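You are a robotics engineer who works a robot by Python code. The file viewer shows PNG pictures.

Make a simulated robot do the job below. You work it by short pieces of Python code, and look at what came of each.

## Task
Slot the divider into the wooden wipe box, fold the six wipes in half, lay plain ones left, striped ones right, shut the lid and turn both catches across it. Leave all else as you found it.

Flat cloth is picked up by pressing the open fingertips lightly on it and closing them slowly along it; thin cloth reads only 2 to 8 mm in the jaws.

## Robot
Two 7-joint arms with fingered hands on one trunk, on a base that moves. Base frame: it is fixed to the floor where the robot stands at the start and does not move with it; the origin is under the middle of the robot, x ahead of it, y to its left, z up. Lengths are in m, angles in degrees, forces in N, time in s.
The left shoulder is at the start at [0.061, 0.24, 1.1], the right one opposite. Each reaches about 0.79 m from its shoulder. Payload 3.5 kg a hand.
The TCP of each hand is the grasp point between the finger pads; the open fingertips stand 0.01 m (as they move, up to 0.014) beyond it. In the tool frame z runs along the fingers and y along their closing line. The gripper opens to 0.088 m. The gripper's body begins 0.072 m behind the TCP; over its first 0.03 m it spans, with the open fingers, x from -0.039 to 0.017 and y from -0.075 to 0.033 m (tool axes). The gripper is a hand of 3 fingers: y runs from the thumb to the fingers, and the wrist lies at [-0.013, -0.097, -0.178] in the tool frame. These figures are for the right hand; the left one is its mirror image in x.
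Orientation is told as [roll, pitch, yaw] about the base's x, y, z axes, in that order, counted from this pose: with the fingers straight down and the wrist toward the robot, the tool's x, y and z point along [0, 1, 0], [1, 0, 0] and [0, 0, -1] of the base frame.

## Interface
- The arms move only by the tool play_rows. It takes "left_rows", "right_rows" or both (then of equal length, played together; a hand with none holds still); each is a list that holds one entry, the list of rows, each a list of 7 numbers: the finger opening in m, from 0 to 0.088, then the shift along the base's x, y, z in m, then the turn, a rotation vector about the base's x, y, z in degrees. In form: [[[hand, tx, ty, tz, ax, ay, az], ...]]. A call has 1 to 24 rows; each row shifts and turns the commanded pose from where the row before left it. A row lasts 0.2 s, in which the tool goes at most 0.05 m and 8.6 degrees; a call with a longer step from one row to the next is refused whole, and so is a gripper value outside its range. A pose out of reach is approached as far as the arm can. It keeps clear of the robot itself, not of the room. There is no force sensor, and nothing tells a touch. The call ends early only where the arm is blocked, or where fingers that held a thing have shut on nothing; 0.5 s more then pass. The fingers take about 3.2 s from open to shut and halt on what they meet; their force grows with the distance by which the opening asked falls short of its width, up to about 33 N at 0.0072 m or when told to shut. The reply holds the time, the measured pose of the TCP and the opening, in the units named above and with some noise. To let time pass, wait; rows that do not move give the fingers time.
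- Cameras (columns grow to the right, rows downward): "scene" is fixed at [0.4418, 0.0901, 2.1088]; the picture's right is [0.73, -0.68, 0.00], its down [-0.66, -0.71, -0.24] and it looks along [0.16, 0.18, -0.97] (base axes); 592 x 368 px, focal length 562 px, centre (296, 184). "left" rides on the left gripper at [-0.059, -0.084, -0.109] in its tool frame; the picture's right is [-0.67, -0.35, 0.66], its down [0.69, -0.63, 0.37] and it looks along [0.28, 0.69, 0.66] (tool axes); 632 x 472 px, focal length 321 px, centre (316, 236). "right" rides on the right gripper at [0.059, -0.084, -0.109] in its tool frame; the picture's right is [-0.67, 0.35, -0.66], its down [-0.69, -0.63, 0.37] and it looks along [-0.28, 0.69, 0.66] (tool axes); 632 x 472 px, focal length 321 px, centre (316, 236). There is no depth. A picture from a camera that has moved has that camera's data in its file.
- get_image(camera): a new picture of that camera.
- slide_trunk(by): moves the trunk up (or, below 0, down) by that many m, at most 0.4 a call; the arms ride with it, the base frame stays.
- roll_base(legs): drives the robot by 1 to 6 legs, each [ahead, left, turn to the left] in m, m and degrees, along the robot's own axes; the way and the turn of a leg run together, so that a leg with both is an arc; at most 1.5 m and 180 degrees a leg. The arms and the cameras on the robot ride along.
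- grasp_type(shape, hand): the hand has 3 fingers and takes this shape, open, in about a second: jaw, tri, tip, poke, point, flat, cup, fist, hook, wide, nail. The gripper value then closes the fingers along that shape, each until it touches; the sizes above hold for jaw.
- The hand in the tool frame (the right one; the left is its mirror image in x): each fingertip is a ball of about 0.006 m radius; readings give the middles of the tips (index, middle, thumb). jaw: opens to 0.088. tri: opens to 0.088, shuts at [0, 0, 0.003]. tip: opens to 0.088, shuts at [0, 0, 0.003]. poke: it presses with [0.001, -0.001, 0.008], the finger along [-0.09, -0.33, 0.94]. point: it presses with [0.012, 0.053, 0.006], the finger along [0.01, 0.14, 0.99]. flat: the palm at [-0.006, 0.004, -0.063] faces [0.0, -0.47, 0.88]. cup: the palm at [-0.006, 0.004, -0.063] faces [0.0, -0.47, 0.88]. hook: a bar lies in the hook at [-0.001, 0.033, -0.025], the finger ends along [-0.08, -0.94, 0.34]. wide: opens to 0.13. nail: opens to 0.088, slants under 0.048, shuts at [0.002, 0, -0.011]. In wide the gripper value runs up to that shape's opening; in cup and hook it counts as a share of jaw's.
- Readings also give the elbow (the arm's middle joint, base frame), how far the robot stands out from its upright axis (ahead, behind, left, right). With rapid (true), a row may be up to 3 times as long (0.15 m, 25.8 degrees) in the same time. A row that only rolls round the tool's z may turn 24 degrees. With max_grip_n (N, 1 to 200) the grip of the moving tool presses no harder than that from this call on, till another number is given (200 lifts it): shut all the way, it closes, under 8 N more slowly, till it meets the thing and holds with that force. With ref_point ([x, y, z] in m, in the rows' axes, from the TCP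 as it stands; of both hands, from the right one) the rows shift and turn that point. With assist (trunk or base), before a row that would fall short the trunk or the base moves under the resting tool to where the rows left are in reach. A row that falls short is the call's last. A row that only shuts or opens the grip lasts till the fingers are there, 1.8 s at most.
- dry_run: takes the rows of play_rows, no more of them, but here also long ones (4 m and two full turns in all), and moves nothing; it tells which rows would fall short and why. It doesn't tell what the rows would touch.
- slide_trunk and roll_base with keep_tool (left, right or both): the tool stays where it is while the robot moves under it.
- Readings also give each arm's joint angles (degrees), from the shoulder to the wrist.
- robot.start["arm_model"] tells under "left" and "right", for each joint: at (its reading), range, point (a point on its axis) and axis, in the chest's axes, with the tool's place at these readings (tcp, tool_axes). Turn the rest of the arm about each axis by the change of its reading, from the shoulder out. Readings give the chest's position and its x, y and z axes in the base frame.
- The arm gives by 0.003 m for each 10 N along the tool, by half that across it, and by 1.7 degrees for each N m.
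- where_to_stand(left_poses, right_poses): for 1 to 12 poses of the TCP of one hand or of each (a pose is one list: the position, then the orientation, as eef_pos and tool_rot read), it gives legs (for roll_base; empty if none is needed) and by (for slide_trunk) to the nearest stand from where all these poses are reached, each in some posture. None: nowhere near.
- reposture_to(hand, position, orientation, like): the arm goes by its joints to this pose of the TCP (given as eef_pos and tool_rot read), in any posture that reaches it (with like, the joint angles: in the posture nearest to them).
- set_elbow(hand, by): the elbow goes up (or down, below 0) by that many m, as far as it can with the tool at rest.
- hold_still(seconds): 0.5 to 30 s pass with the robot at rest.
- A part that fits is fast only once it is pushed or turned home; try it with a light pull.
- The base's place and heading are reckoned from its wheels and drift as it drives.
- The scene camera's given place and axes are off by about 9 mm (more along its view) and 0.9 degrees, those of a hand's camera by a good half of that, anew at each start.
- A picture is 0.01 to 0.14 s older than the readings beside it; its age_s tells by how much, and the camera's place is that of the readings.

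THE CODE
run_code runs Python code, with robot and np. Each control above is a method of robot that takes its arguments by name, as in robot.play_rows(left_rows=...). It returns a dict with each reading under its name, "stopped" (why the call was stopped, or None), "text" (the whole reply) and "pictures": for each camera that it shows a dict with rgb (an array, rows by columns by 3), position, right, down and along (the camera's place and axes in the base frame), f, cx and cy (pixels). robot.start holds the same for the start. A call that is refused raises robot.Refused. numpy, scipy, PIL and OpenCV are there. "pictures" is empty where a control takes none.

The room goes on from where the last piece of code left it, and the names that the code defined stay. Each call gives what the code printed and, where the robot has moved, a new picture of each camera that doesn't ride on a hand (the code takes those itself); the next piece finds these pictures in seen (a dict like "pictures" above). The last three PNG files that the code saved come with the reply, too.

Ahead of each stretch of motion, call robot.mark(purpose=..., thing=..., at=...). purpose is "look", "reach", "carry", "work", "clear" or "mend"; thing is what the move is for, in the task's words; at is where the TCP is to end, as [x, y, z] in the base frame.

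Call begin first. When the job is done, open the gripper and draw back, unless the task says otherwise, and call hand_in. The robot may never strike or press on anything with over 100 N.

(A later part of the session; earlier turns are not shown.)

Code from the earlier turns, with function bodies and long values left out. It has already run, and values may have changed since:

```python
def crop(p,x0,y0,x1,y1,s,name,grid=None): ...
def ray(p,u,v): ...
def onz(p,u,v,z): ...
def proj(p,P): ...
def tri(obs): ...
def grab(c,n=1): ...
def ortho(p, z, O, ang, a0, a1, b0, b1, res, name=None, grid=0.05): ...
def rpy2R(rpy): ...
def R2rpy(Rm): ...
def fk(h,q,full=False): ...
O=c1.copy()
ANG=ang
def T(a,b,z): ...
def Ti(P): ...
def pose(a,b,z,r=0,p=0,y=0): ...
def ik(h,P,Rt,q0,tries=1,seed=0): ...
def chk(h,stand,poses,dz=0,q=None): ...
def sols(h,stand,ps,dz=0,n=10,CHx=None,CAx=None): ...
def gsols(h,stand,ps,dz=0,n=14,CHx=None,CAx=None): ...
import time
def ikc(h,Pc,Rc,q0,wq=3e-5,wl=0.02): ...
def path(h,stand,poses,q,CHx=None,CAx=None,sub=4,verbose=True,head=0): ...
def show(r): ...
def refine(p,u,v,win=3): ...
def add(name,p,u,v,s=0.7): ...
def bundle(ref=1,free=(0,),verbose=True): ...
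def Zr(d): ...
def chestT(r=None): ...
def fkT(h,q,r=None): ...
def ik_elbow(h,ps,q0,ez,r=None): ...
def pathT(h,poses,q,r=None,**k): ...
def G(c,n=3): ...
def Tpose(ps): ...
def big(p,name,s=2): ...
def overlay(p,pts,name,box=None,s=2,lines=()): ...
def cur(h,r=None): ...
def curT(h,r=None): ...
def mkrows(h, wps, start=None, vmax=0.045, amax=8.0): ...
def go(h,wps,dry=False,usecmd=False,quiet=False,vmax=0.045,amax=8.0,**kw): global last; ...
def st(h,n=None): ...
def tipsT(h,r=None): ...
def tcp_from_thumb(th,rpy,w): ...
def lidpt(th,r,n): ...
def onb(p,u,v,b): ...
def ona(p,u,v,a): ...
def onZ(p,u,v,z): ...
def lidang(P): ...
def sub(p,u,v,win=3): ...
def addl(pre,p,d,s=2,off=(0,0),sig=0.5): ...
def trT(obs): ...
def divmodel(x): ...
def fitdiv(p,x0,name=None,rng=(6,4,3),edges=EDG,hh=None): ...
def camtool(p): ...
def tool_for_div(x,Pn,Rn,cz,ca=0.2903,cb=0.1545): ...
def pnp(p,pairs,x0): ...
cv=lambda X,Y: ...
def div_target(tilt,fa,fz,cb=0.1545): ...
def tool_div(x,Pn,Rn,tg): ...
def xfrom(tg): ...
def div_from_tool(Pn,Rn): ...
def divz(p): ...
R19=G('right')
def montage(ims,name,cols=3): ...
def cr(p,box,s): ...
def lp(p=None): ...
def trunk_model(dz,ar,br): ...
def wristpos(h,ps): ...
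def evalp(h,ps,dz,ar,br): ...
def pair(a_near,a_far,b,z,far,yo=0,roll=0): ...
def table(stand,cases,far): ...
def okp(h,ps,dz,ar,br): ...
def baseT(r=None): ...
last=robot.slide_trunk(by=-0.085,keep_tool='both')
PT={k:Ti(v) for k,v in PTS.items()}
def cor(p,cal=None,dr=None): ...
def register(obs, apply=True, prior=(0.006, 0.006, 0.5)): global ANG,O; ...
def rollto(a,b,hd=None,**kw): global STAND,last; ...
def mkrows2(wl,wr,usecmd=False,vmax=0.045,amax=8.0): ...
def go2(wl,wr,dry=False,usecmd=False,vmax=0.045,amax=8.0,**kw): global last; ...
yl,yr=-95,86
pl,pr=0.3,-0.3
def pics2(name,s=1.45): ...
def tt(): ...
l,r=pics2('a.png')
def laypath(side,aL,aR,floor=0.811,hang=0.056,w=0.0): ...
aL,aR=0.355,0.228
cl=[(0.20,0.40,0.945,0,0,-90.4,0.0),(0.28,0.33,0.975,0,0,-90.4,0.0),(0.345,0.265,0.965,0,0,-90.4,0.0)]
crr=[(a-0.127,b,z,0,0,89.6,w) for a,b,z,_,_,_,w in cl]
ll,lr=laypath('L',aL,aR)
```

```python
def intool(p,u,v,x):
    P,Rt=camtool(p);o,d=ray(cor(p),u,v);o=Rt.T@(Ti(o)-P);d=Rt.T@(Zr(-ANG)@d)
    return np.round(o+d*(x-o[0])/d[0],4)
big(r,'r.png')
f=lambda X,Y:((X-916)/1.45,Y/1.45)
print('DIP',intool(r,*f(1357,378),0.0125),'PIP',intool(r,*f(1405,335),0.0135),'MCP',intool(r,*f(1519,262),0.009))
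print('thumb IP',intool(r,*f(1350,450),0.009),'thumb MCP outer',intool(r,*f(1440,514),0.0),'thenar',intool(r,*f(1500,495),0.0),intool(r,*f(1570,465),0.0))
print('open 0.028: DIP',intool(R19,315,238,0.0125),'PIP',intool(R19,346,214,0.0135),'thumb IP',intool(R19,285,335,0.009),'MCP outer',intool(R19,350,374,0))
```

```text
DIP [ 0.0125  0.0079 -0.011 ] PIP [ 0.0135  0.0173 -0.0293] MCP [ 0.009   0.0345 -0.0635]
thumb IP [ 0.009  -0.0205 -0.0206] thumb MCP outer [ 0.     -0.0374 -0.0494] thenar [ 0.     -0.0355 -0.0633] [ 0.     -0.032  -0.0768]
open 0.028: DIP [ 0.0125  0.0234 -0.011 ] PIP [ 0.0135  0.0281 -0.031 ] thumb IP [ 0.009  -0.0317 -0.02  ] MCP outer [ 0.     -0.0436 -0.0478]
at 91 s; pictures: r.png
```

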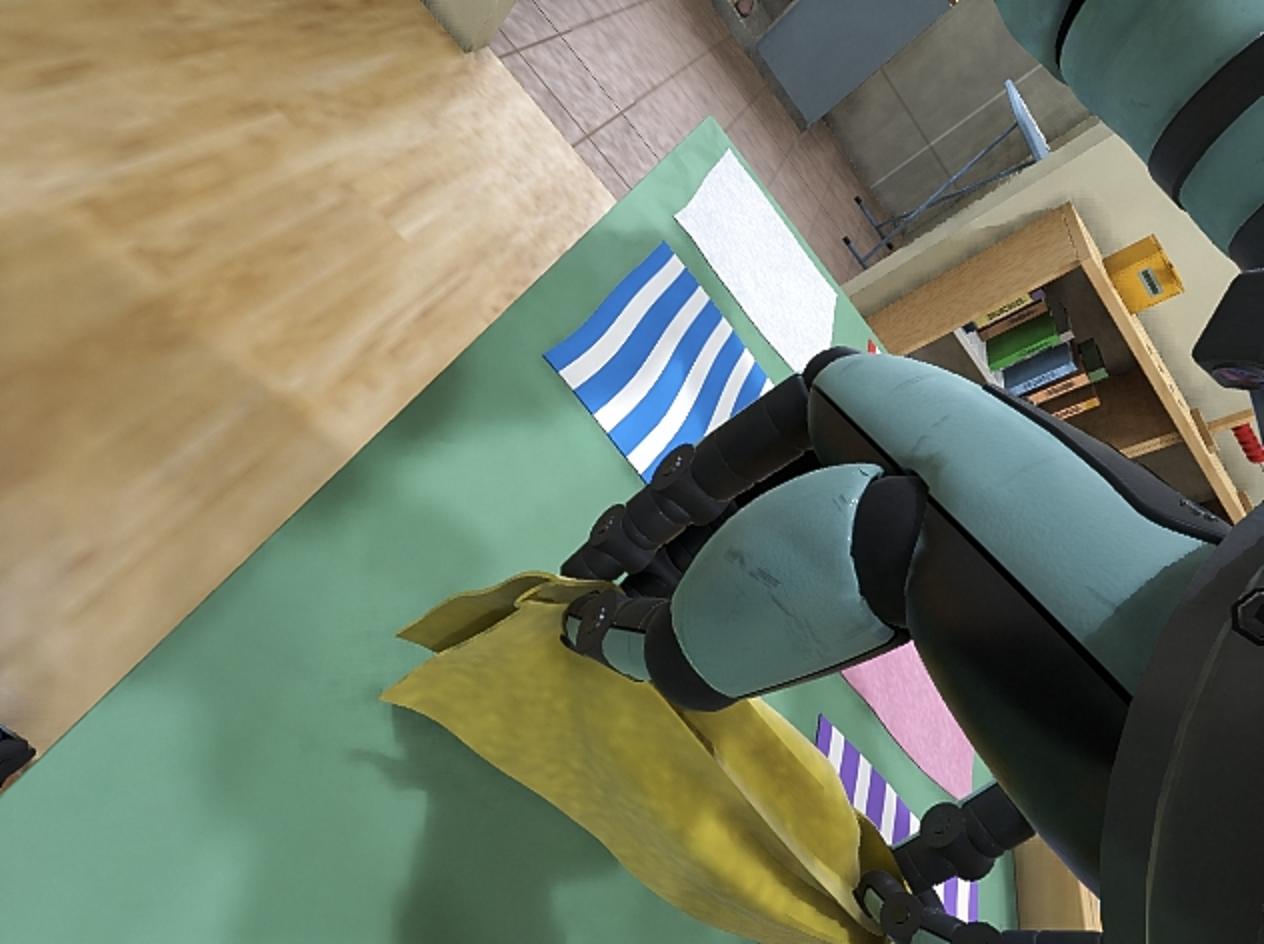

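```python
def both(pts,aL,sep,w=0.0,n=None):
    L_=[(aL if len(p)<4 else p[3],p[0],p[1],0,0,-90.4,w)+((p[2],) if len(p)>2 else ()) for p in pts]
    R_=[(x[0]-sep,x[1],x[2],0,0,89.6)+x[6:] for x in L_]
    return L_,R_
robot.mark(purpose='carry',thing='yellow wipe, to the left compartment',at=list(T(0.355,0.204,0.83)))
sep=0.128
pts=[(0.40,0.945,2,0.20),(0.335,0.972,3,0.275),(0.275,0.968,3,0.335),(0.252,0.945,2,0.352),(0.251,0.90,2,0.352)]
go2(*both(pts,0.352,sep))
time.sleep(0.5);l,r=pics2('a.png')
```

```text
left rows 12 t 94.1 stop None pose [  0.3518   0.2515   0.8994   0.3      0.1    -90.2415] w 0.0046 q [79.5, 31.1, -46.9, 62.5, 121.2, -90.8, -24.9] elbow [0.124 0.508 1.043] chest z 1.1098
right rows 12 t 94.1 stop None pose [ 0.2246  0.2518  0.9004  0.1    -0.1    89.2585] w 0.0008 q [70.2, 30.1, -46.1, 97.5, 104.3, -88.6, 7.2] elbow [ 0.114 -0.094  0.996] chest z 1.1098
at 94 s; pictures: scene, a.png
```

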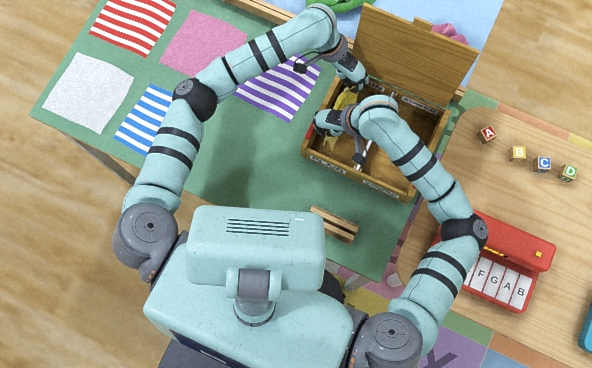

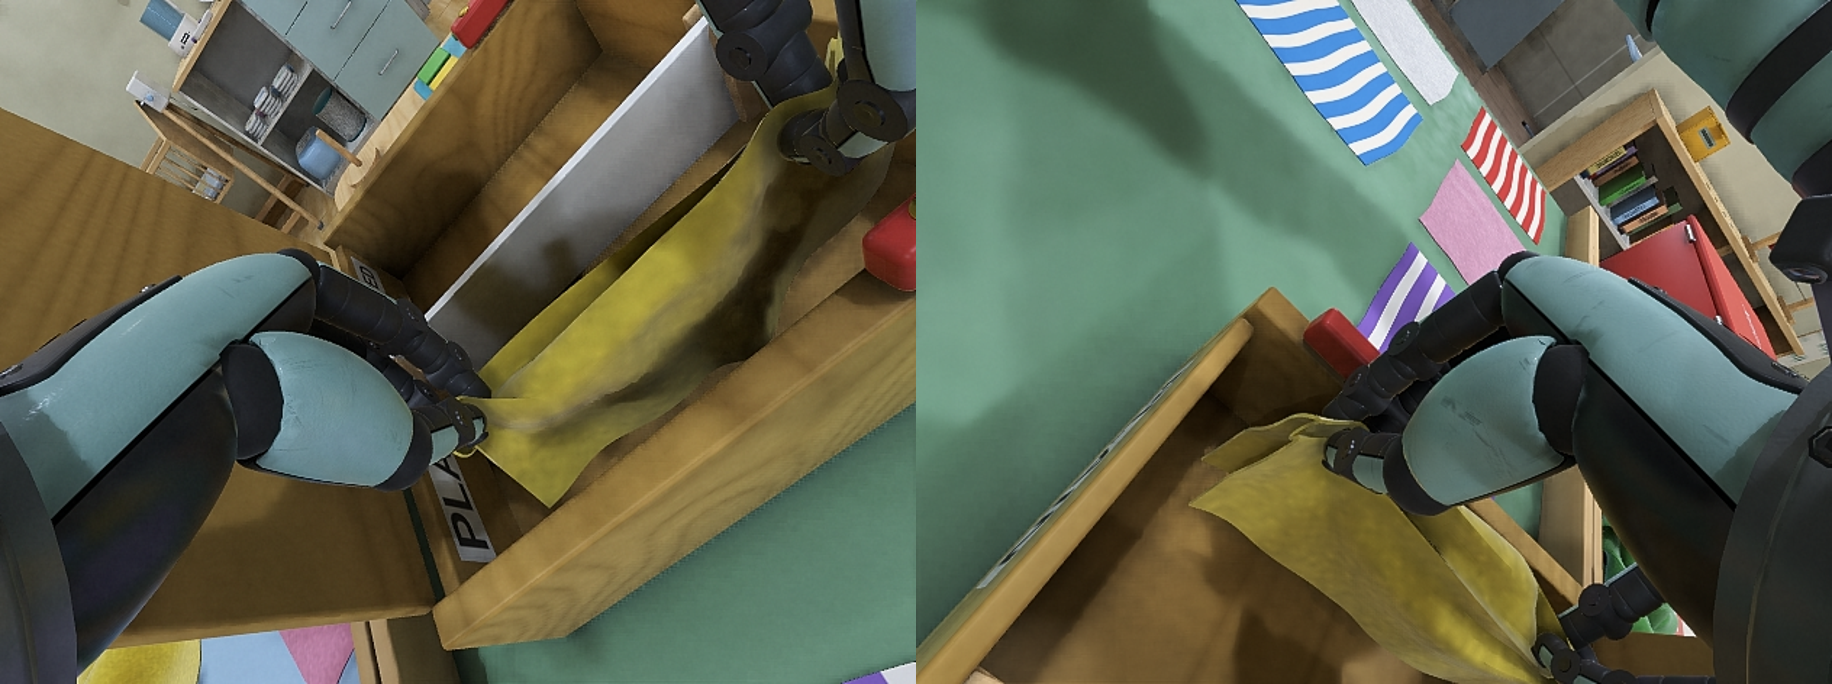

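```python
pts=[(0.251,0.877,1),(0.233,0.867,2),(0.216,0.853,2),(0.206,0.839,1),(0.203,0.828,1)]
go2(*both(pts,0.352,sep),usecmd=True)
time.sleep(0.4);l,r=pics2('a.png')
```

```text
left rows 7 t 96.8 stop None pose [  0.3517   0.2027   0.8279   0.1      0.1    -90.2415] w 0.0046 q [77.1, 20.4, -48.3, 51.9, 113.1, -83.0, -32.6] elbow [0.121 0.458 1.012] chest z 1.1099
right rows 7 t 96.8 stop None pose [ 0.2236  0.2034  0.8281  0.1    -0.2    89.2585] w 0.0003 q [58.1, 33.6, -44.5, 98.9, 99.6, -85.0, -3.4] elbow [ 0.077 -0.13   0.95 ] chest z 1.1099
at 97 s; pictures: scene, a.png
```

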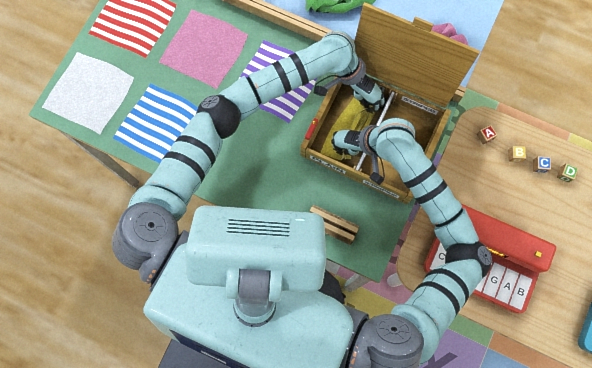

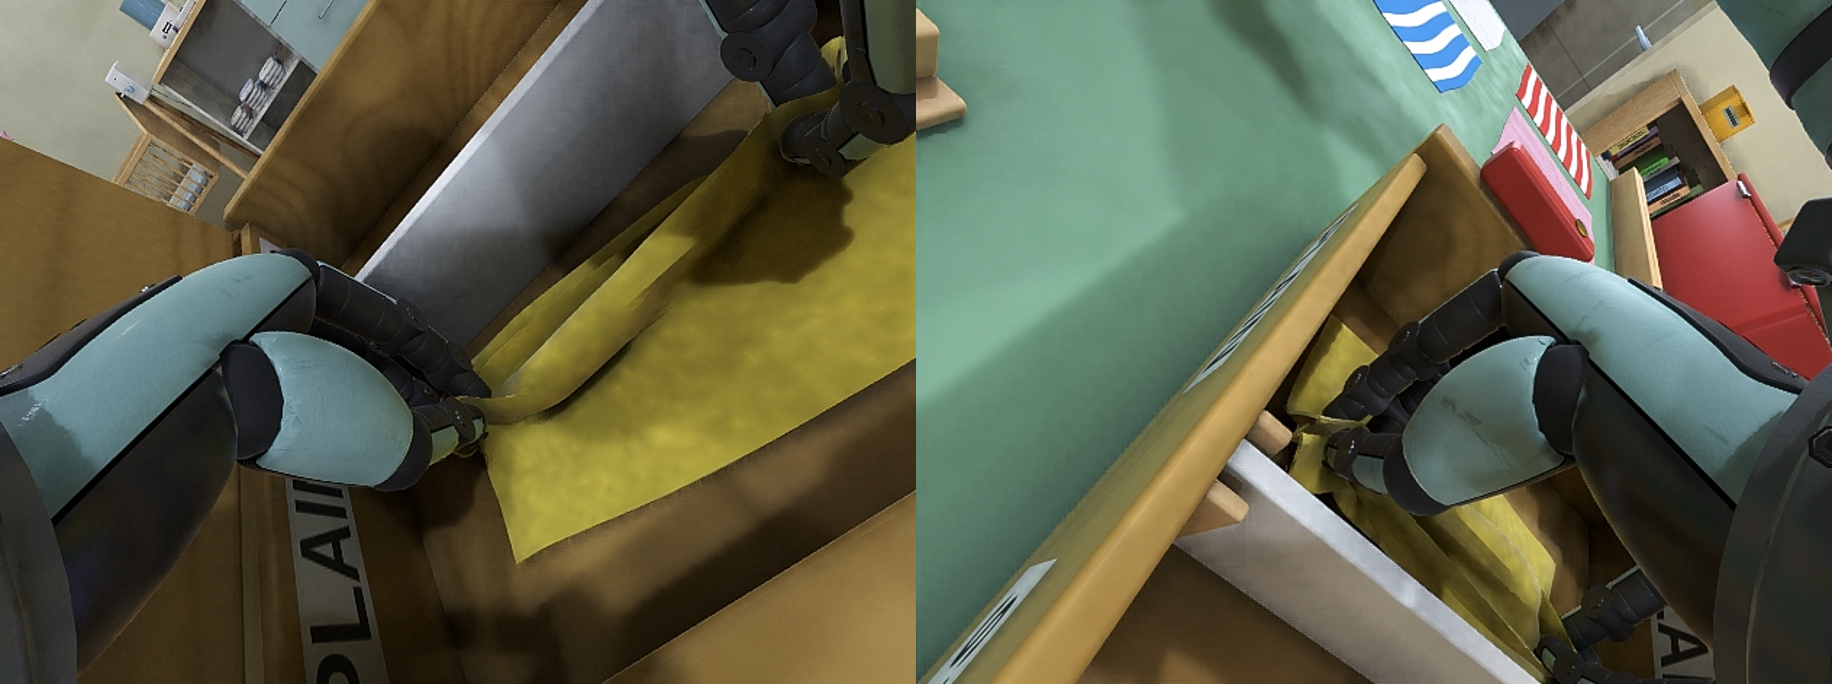

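```python
def gam(p,g=0.6):
    q=dict(p);q['rgb']=(255*(p['rgb']/255.)**g).astype(np.uint8);return q
l=G('left',6);r=G('right',6)
crop(gam(r),230,200,470,472,4,'a.png',20);crop(gam(l),300,20,632,420,3,'b.png',20)
```

```text
at 97 s; pictures: a.png, b.png
```

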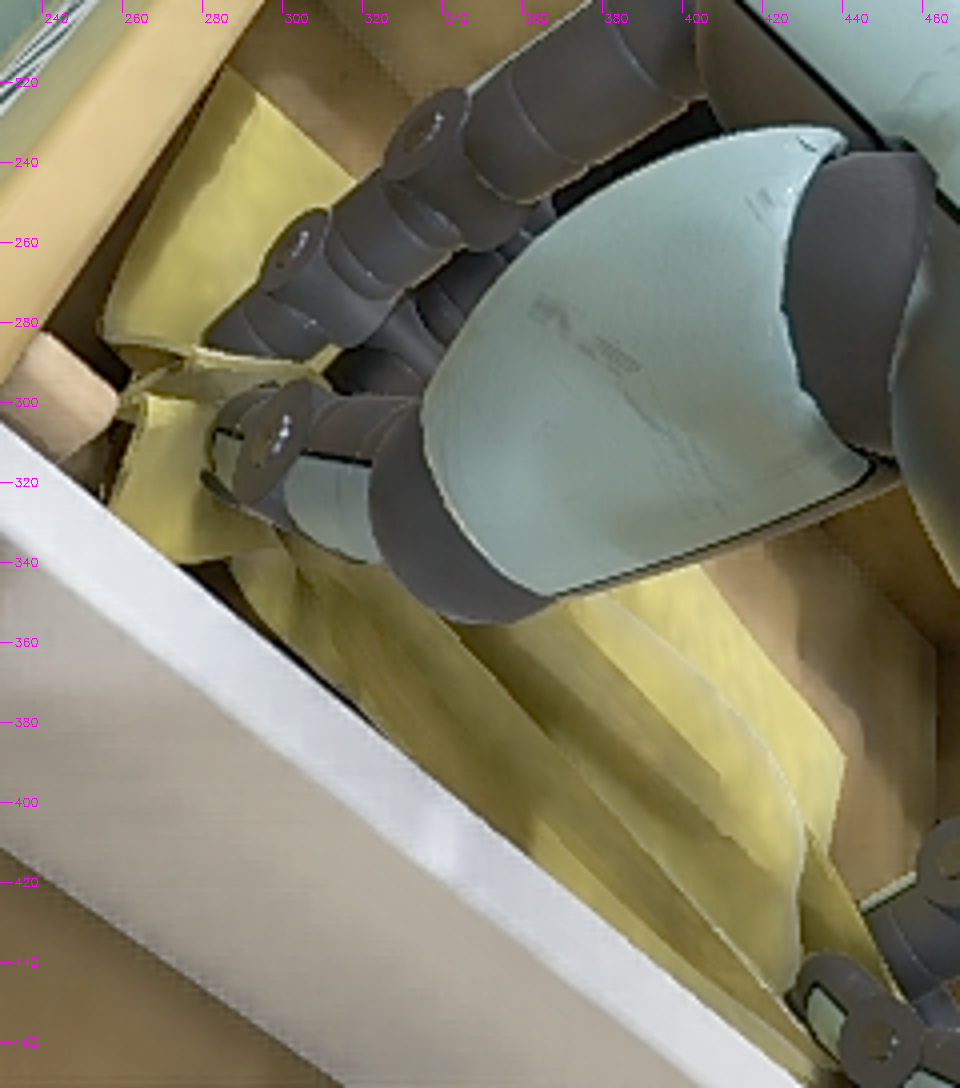

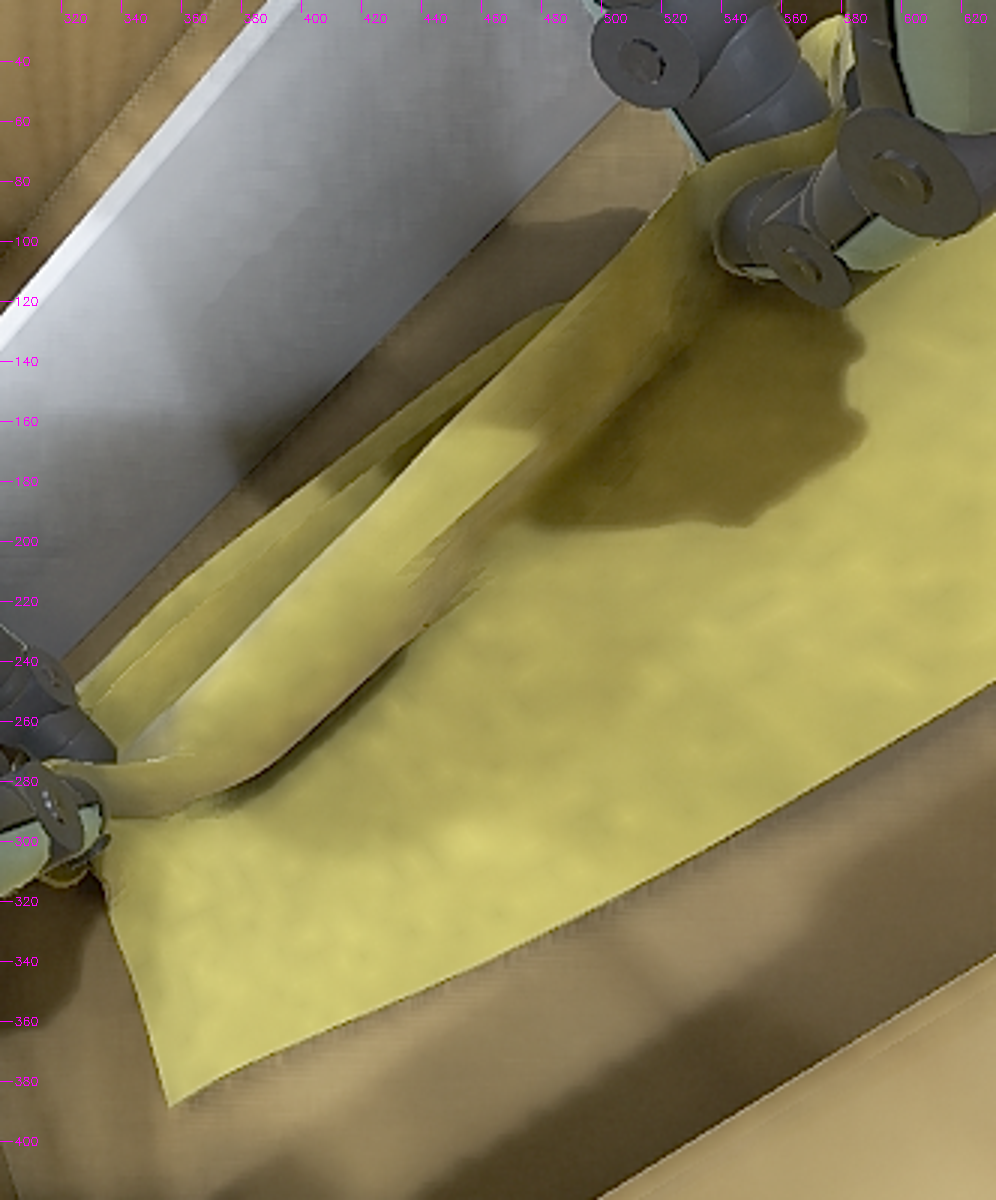

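```python
robot.mark(purpose='clear',thing='yellow wipe',at=list(T(0.352,0.22,0.93)))
Lw,Rw=both([(0.203,0.828,1),(0.200,0.85,2),(0.205,0.885,1),(0.225,0.93,1)],0.352,sep,w=0.022)
go2(Lw,Rw,usecmd=True)
time.sleep(0.6);l=G('left',4);r=G('right',4)
montage([cr(gam(l,0.7),(0,0,632,472),1.45),cr(gam(r,0.7),(0,0,632,472),1.45)],'a.png',2)
montage([ortho(cor(gam(p,0.7)),0.815,O,ANG,0.17,0.41,0.14,0.30,0.0003,None,0.02) for p in (l,r)],'b.png',2)
```

```text
left rows 6 t 99.2 stop None pose [  0.3517   0.2247   0.9303   0.1      0.1    -90.2415] w 0.0224 q [83.5, 28.2, -45.9, 60.5, 121.5, -93.3, -20.7] elbow [0.131 0.487 1.059] chest z 1.1099
right rows 6 t 99.2 stop None pose [ 0.2235  0.2253  0.9301  0.1    -0.1    89.2585] w 0.023 q [72.0, 35.6, -44.5, 101.1, 110.1, -90.3, 8.7] elbow [ 0.115 -0.118  1.016] chest z 1.1099
at 99 s; pictures: scene, a.png, b.png
```

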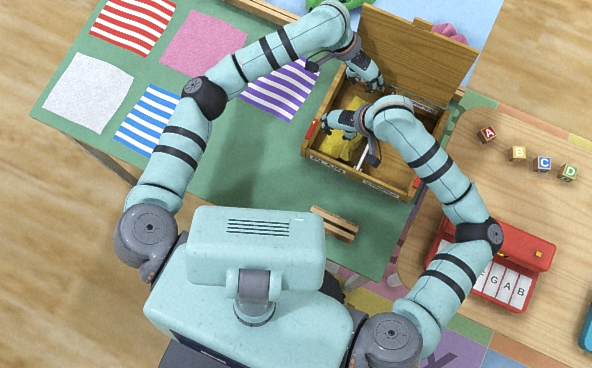

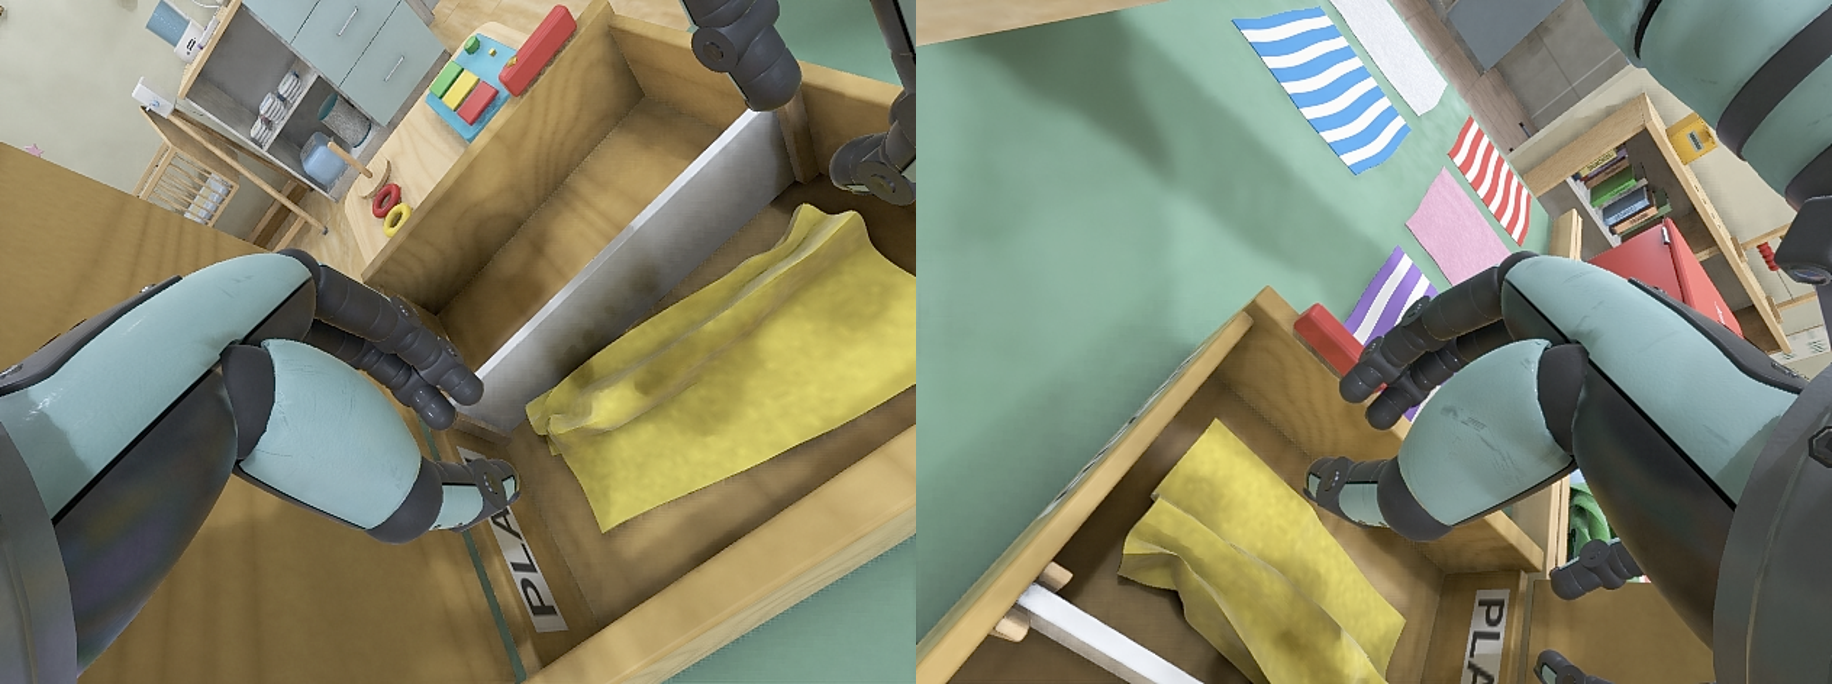

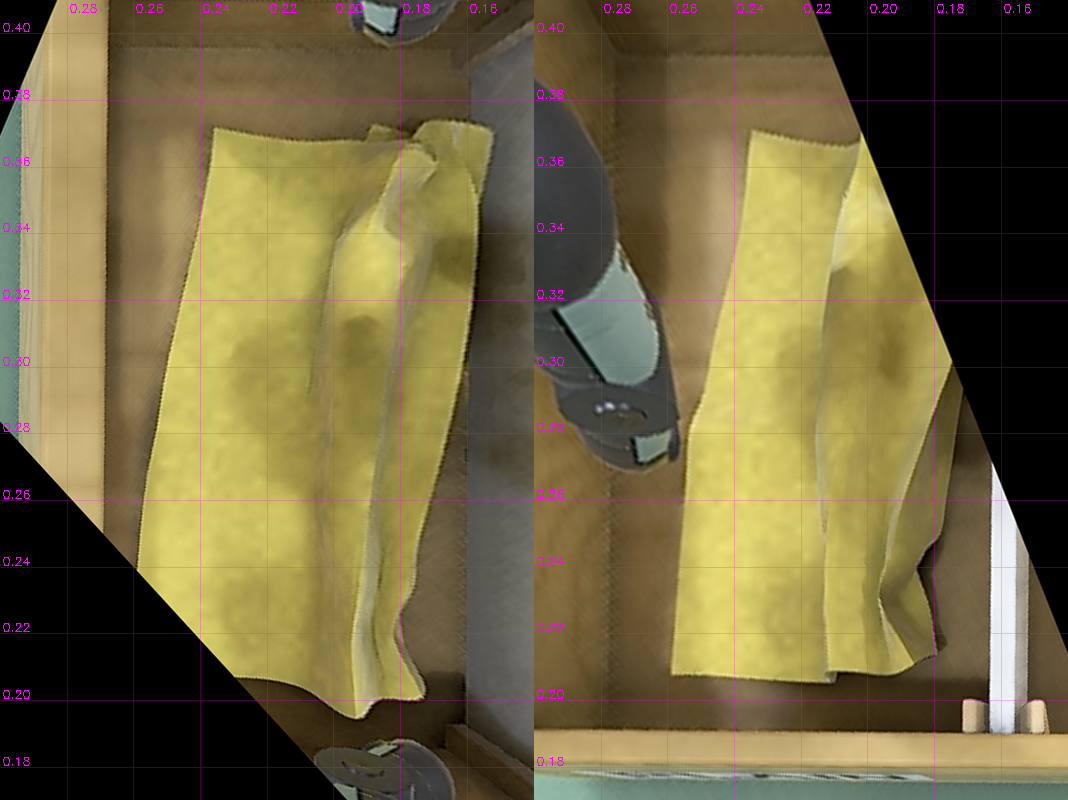

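```python
l=G('left',10);r=G('right',10)
crop(gam(r),120,270,300,472,6,'a.png',10);crop(gam(l),345,230,465,380,8,'b.png',10);crop(gam(l),500,120,632,240,8,'c.png',10)
```

```text
at 99 s; pictures: a.png, b.png, c.png
```

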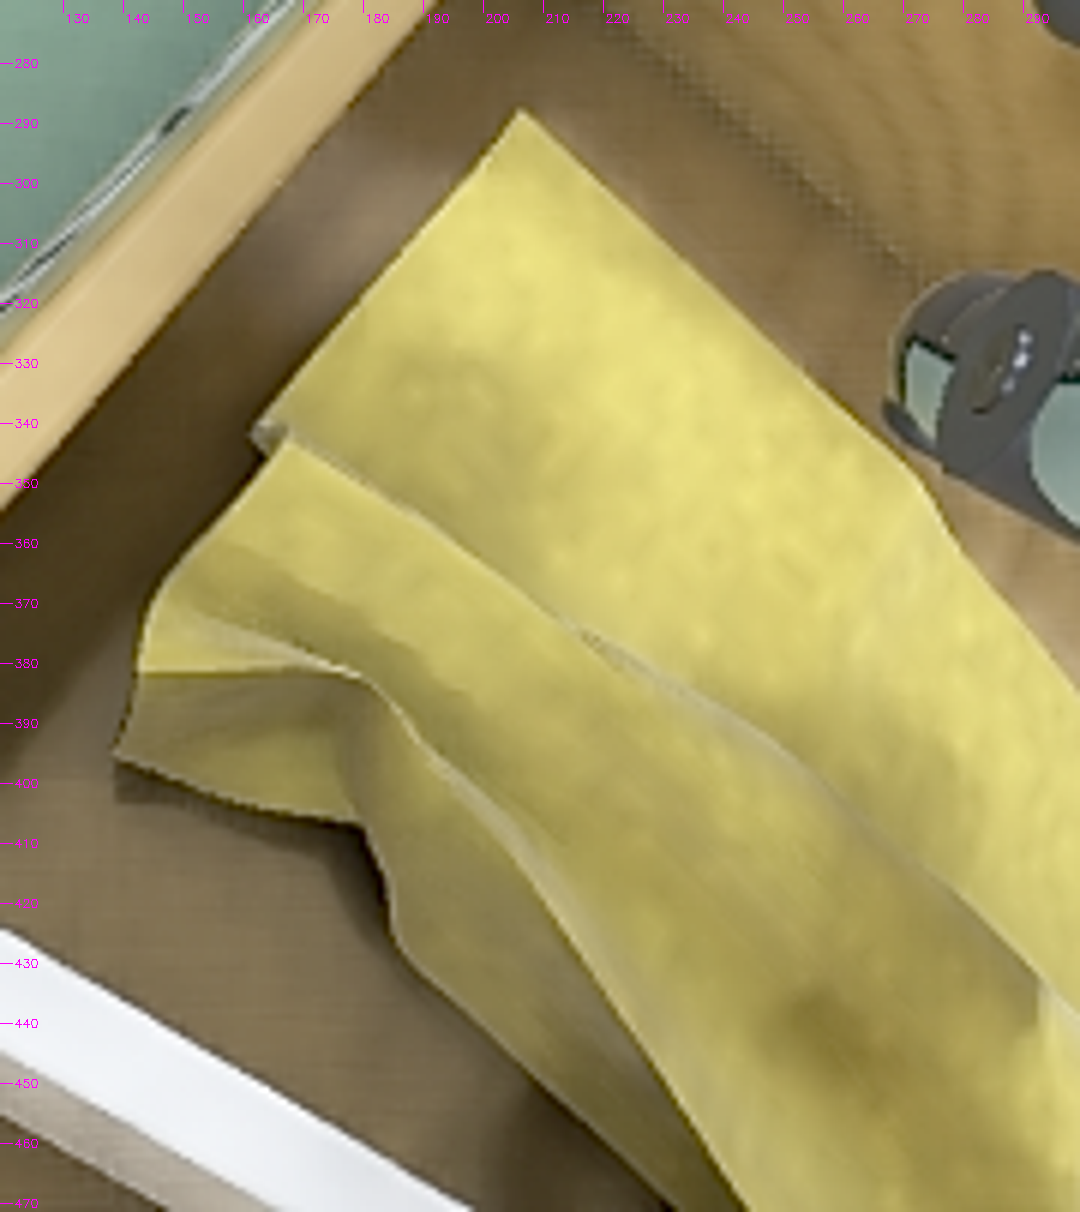

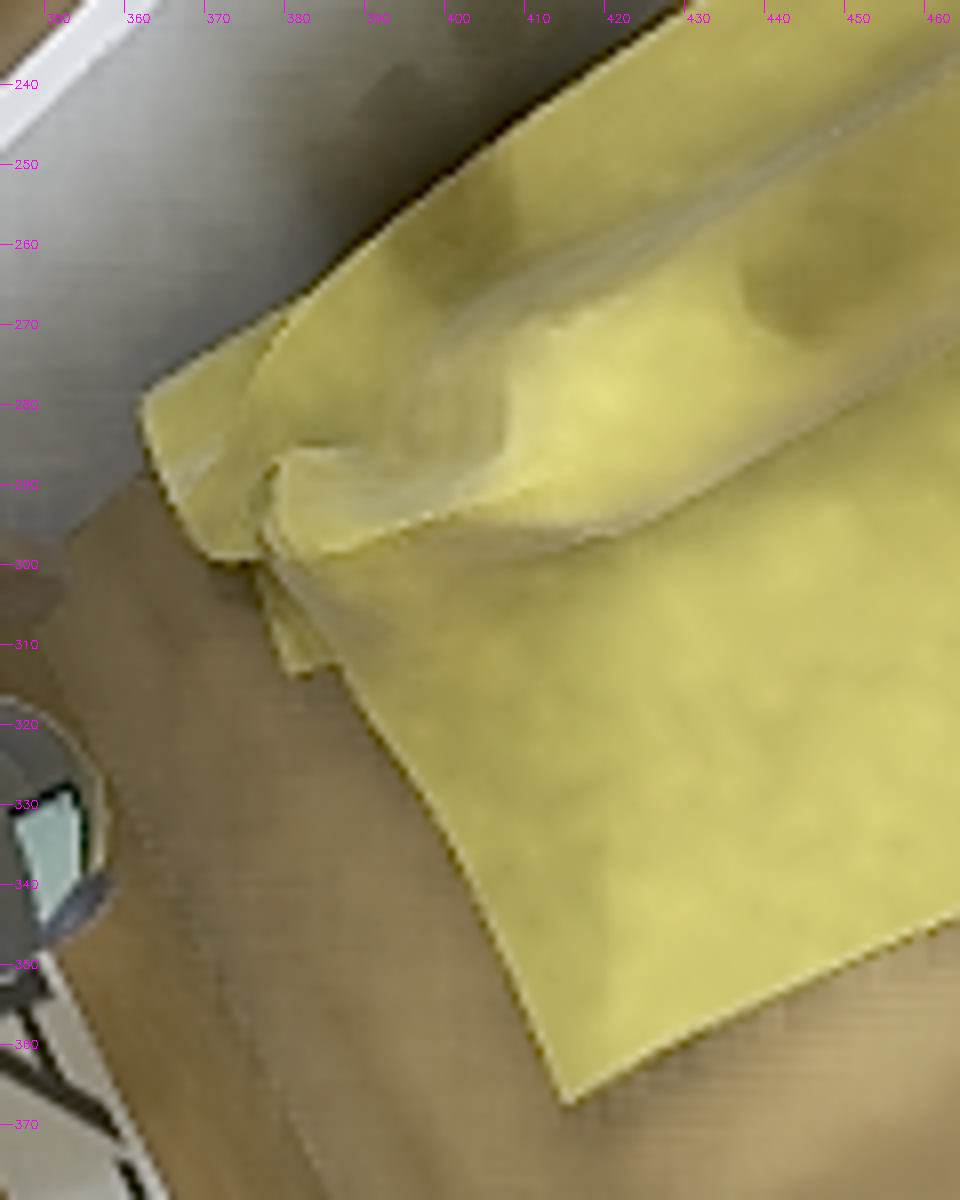

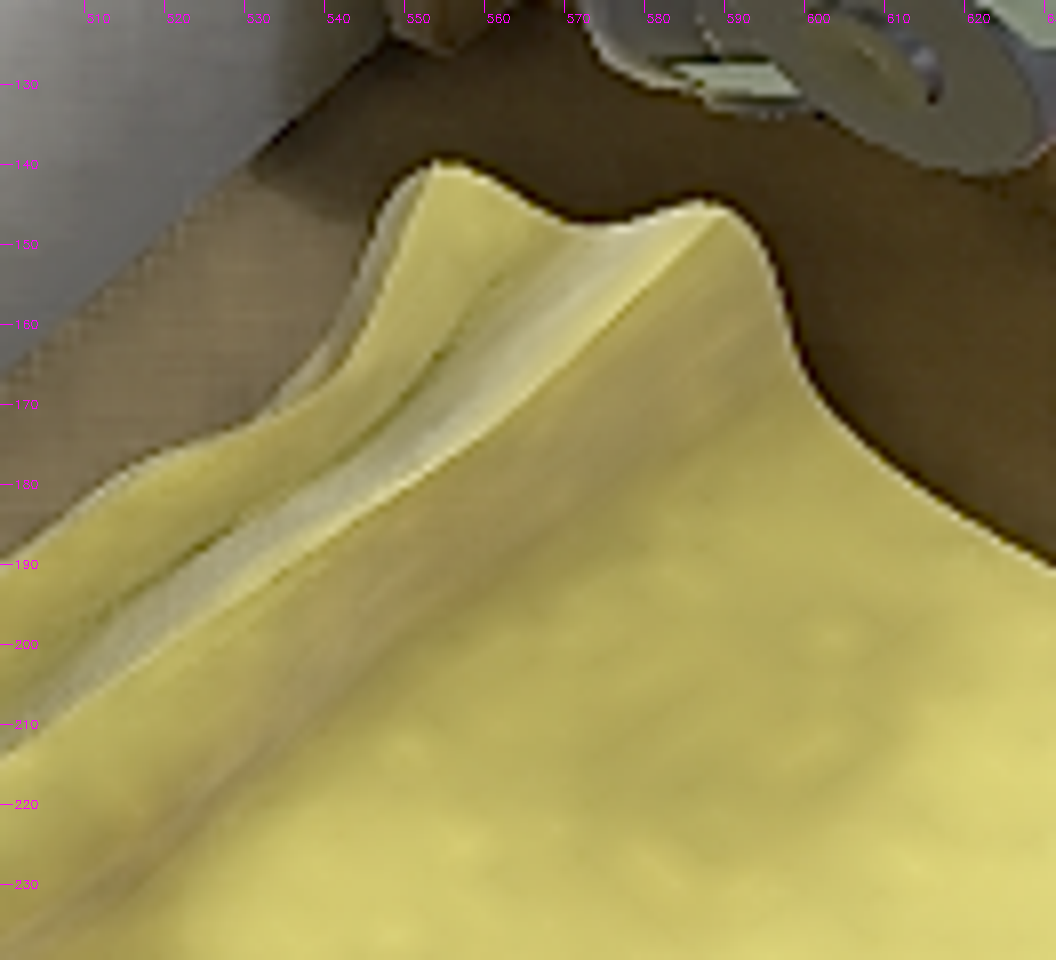

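```python
def pinchpts(FL,FR,BR,BL,ins=0.024):
    f=(np.array(FL[:2])+FR[:2])/2;b=(np.array(BL[:2])+BR[:2])/2;d=(b-f)/np.linalg.norm(b-f)
    return b+d*(0.004-ins),f+d*ins,np.degrees(np.arctan2(d[1],d[0]))
PL,PR,yw=pinchpts(PT['wpurFL'],PT['wpurFR'],PT['wpurBR'],PT['wpurBL']);print(PL,PR,yw)
W0=0.034;yl,yr=-90+yw+4,90+yw-2
wl=[(0.365,0.33,0.935,0,0,-90,W0),(PL[0],PL[1]-0.015,0.88,0,0,yl,W0),(*PL,0.83,0,0,yl,W0)]
wr=[(0.24,0.335,0.94,0,0,88,W0),(PR[0],PR[1]-0.015,0.885,0,0,yr,W0),(*PR,0.83,0,0,yr,W0)]
ok=go2(wl+[(*PL,0.808,0,0,yl,W0)],wr+[(*PR,0.808,0,0,yr,W0)],dry=True)
if ok:
    robot.mark(purpose='reach',thing='purple striped wipe, ends of its middle line',at=list(T(*PL,0.81)))
    go2(wl,wr,max_grip_n=200)
    time.sleep(0.4);l,r=pics2('a.png');print(last['left_fingertips'],last['right_fingertips'])
    montage([ortho(cor(p),0.8018,O,ANG,0.22,0.44,0.32,0.54,0.0003,None,0.02) for p in (l,r)],'b.png',2)
```

```text
[0.3901 0.4277] [0.2697 0.4364] -4.131873562198048
9 ['every row is in reach']
left rows 8 t 102.0 stop None pose [  0.3902   0.4279   0.83     0.1      0.     -90.2415] w 0.0332 q [74.6, 35.1, -37.9, 35.6, 126.4, -102.2, -52.8] elbow [0.112 0.538 1.031] chest z 1.11
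right rows 8 t 102.0 stop None pose [ 0.2704  0.4383  0.8296  0.      0.2    84.2585] w 0.0346 q [87.7, -4.3, -59.0, 40.8, 98.7, -64.6, -12.9] elbow [0.103 0.106 1.033] chest z 1.11
[[-0.0054, 0.0231, 0.0039], [0.0089, 0.0234, 0.0033], [0.0002, -0.0239, 0.0016]] [[0.0051, 0.0225, 0.0033], [-0.01, 0.0234, 0.0029], [0.0006, -0.0244, 0.0026]]
at 102 s; pictures: scene, a.png, b.png
```

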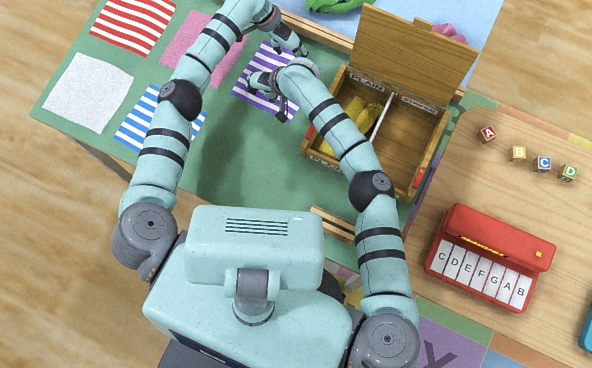

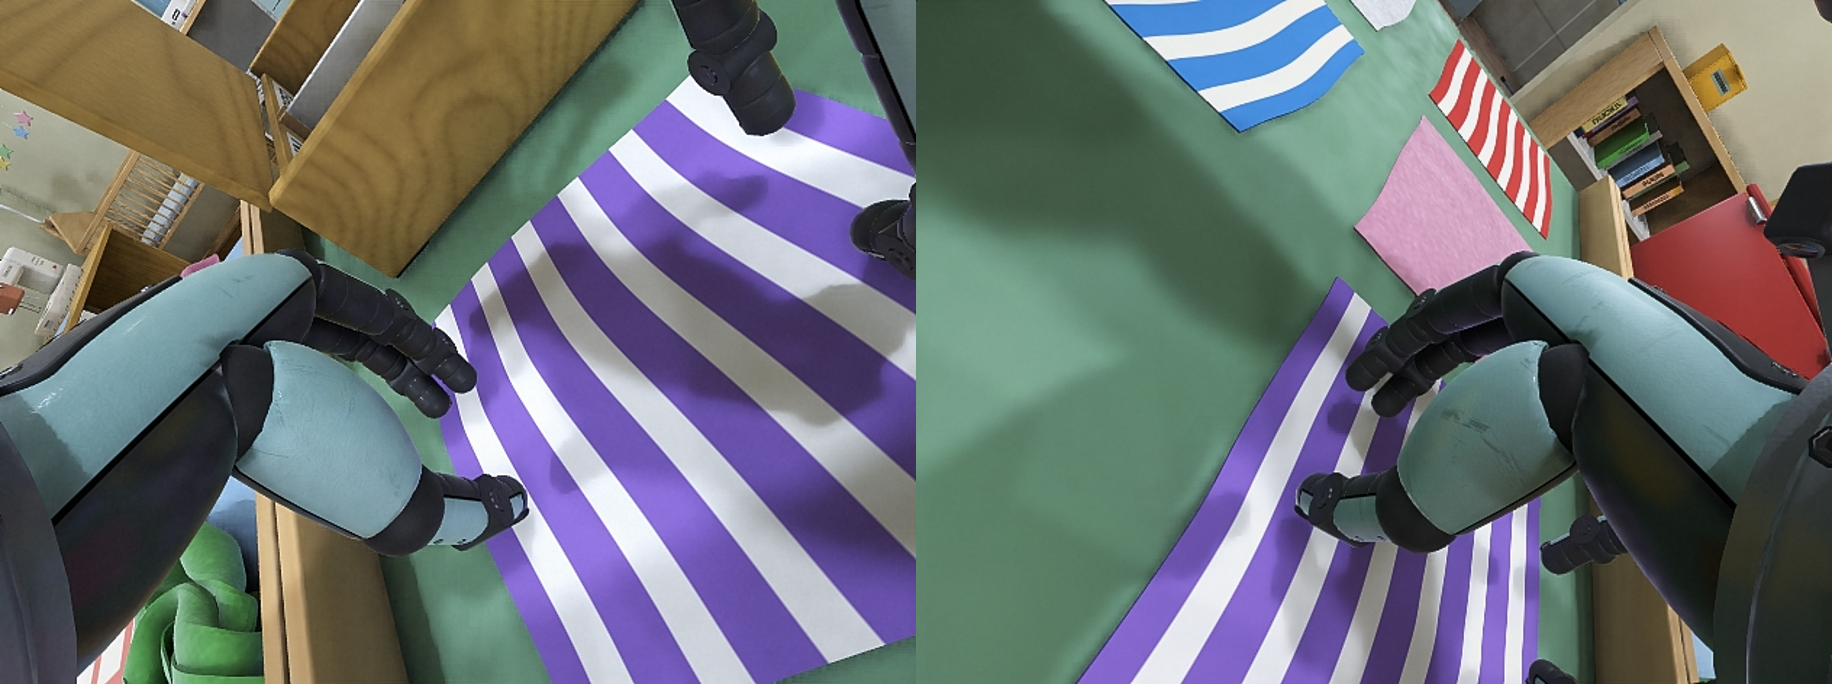

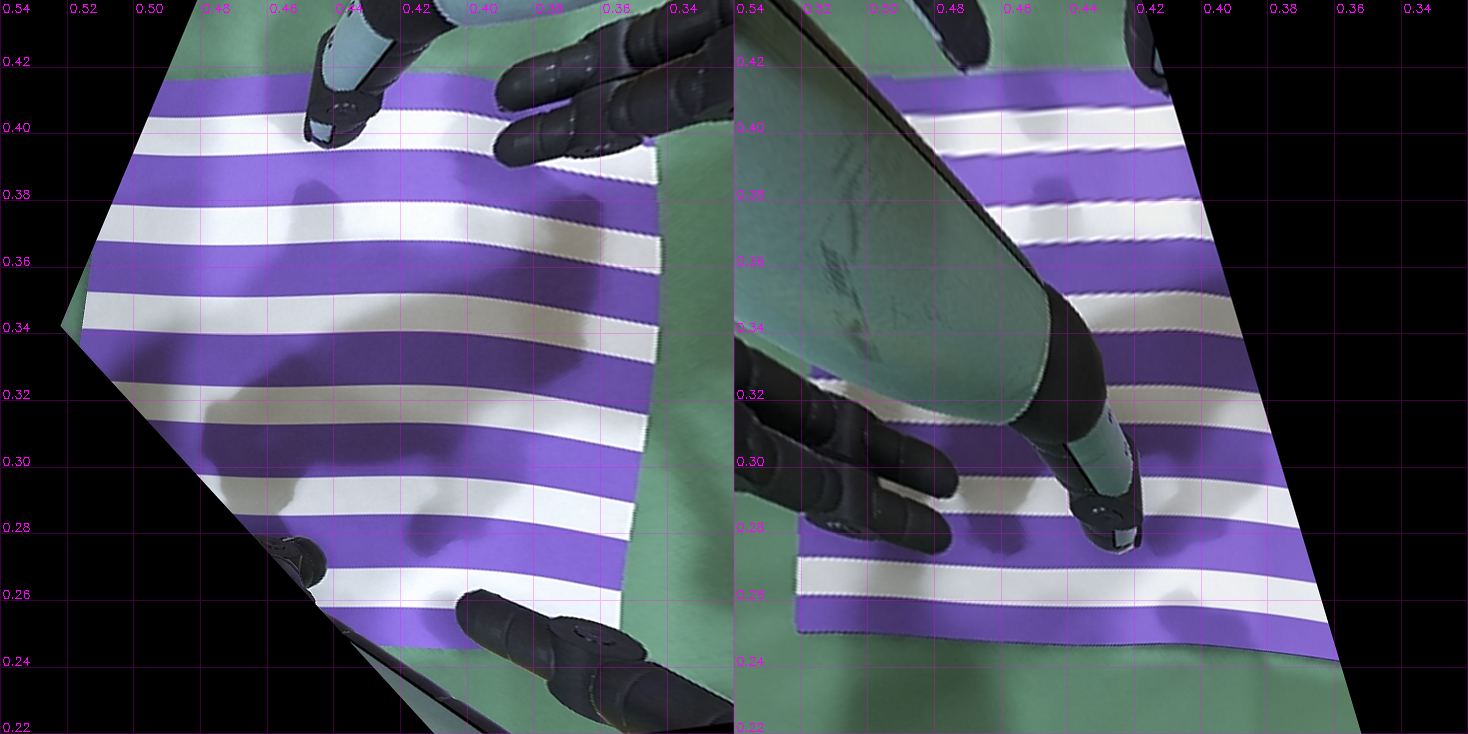

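```python
PL=np.array([0.392,0.4268]);PR=np.array([0.270,0.4368]);pl,pr=-0.3,0.6
go2([(*PL,0.815,0,pl,yl,W0),(*PL,0.8088,0,pl,yl,W0,2)],[(*PR,0.815,0,pr,yr,W0),(*PR,0.8088,0,pr,yr,W0,2)]);tt()
go2([(*PL,0.8088,0,pl,yl,0.0)],[(*PR,0.8088,0,pr,yr,0.0)],usecmd=True);tt()
time.sleep(0.4);l,r=pics2('a.png')
montage([cr(l,(250,200,410,400),5),cr(r,(220,210,380,410),5)],'b.png',2)
```

```text
left rows 3 t 103.0 stop None pose [  0.3926   0.4261   0.8102  -0.3     -0.3    -90.2415] w 0.0335 q [76.7, 30.9, -37.7, 24.9, 125.4, -101.5, -59.5] elbow [0.12  0.514 1.033] chest z 1.1107
right rows 3 t 103.0 stop None pose [ 0.27    0.4366  0.8104  0.      0.     83.6585] w 0.0348 q [88.8, -4.3, -67.1, 38.1, 105.0, -58.5, -16.3] elbow [0.102 0.108 1.035] chest z 1.1107
  tips left [[0.3874, 0.4029, 0.8078], [0.4014, 0.4026, 0.807], [0.3929, 0.45, 0.8085]]
  tips right [[0.2675, 0.4596, 0.8071], [0.2826, 0.4588, 0.8075], [0.2668, 0.4125, 0.8078]]
left rows 1 t 106.2 stop None pose [  0.393    0.4266   0.8094  -0.4     -0.2    -90.2415] w 0.0016 q [76.6, 31.0, -37.7, 25.2, 125.3, -101.5, -59.3] elbow [0.119 0.514 1.033] chest z 1.1105
right rows 1 t 106.2 stop None pose [ 0.2693  0.4343  0.8093 -0.2     0.5    83.7585] w 0.0 q [88.6, -3.4, -67.8, 40.0, 104.1, -58.5, -14.8] elbow [0.104 0.104 1.035] chest z 1.1105
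  tips left [[0.3877, 0.4166, 0.8075], [0.4021, 0.4292, 0.8075], [0.392, 0.4279, 0.8088]]
  tips right [[0.2656, 0.4385, 0.8108], [0.2753, 0.4226, 0.8121], [0.2715, 0.4486, 0.816]]
at 106 s; pictures: scene, a.png, b.png
```

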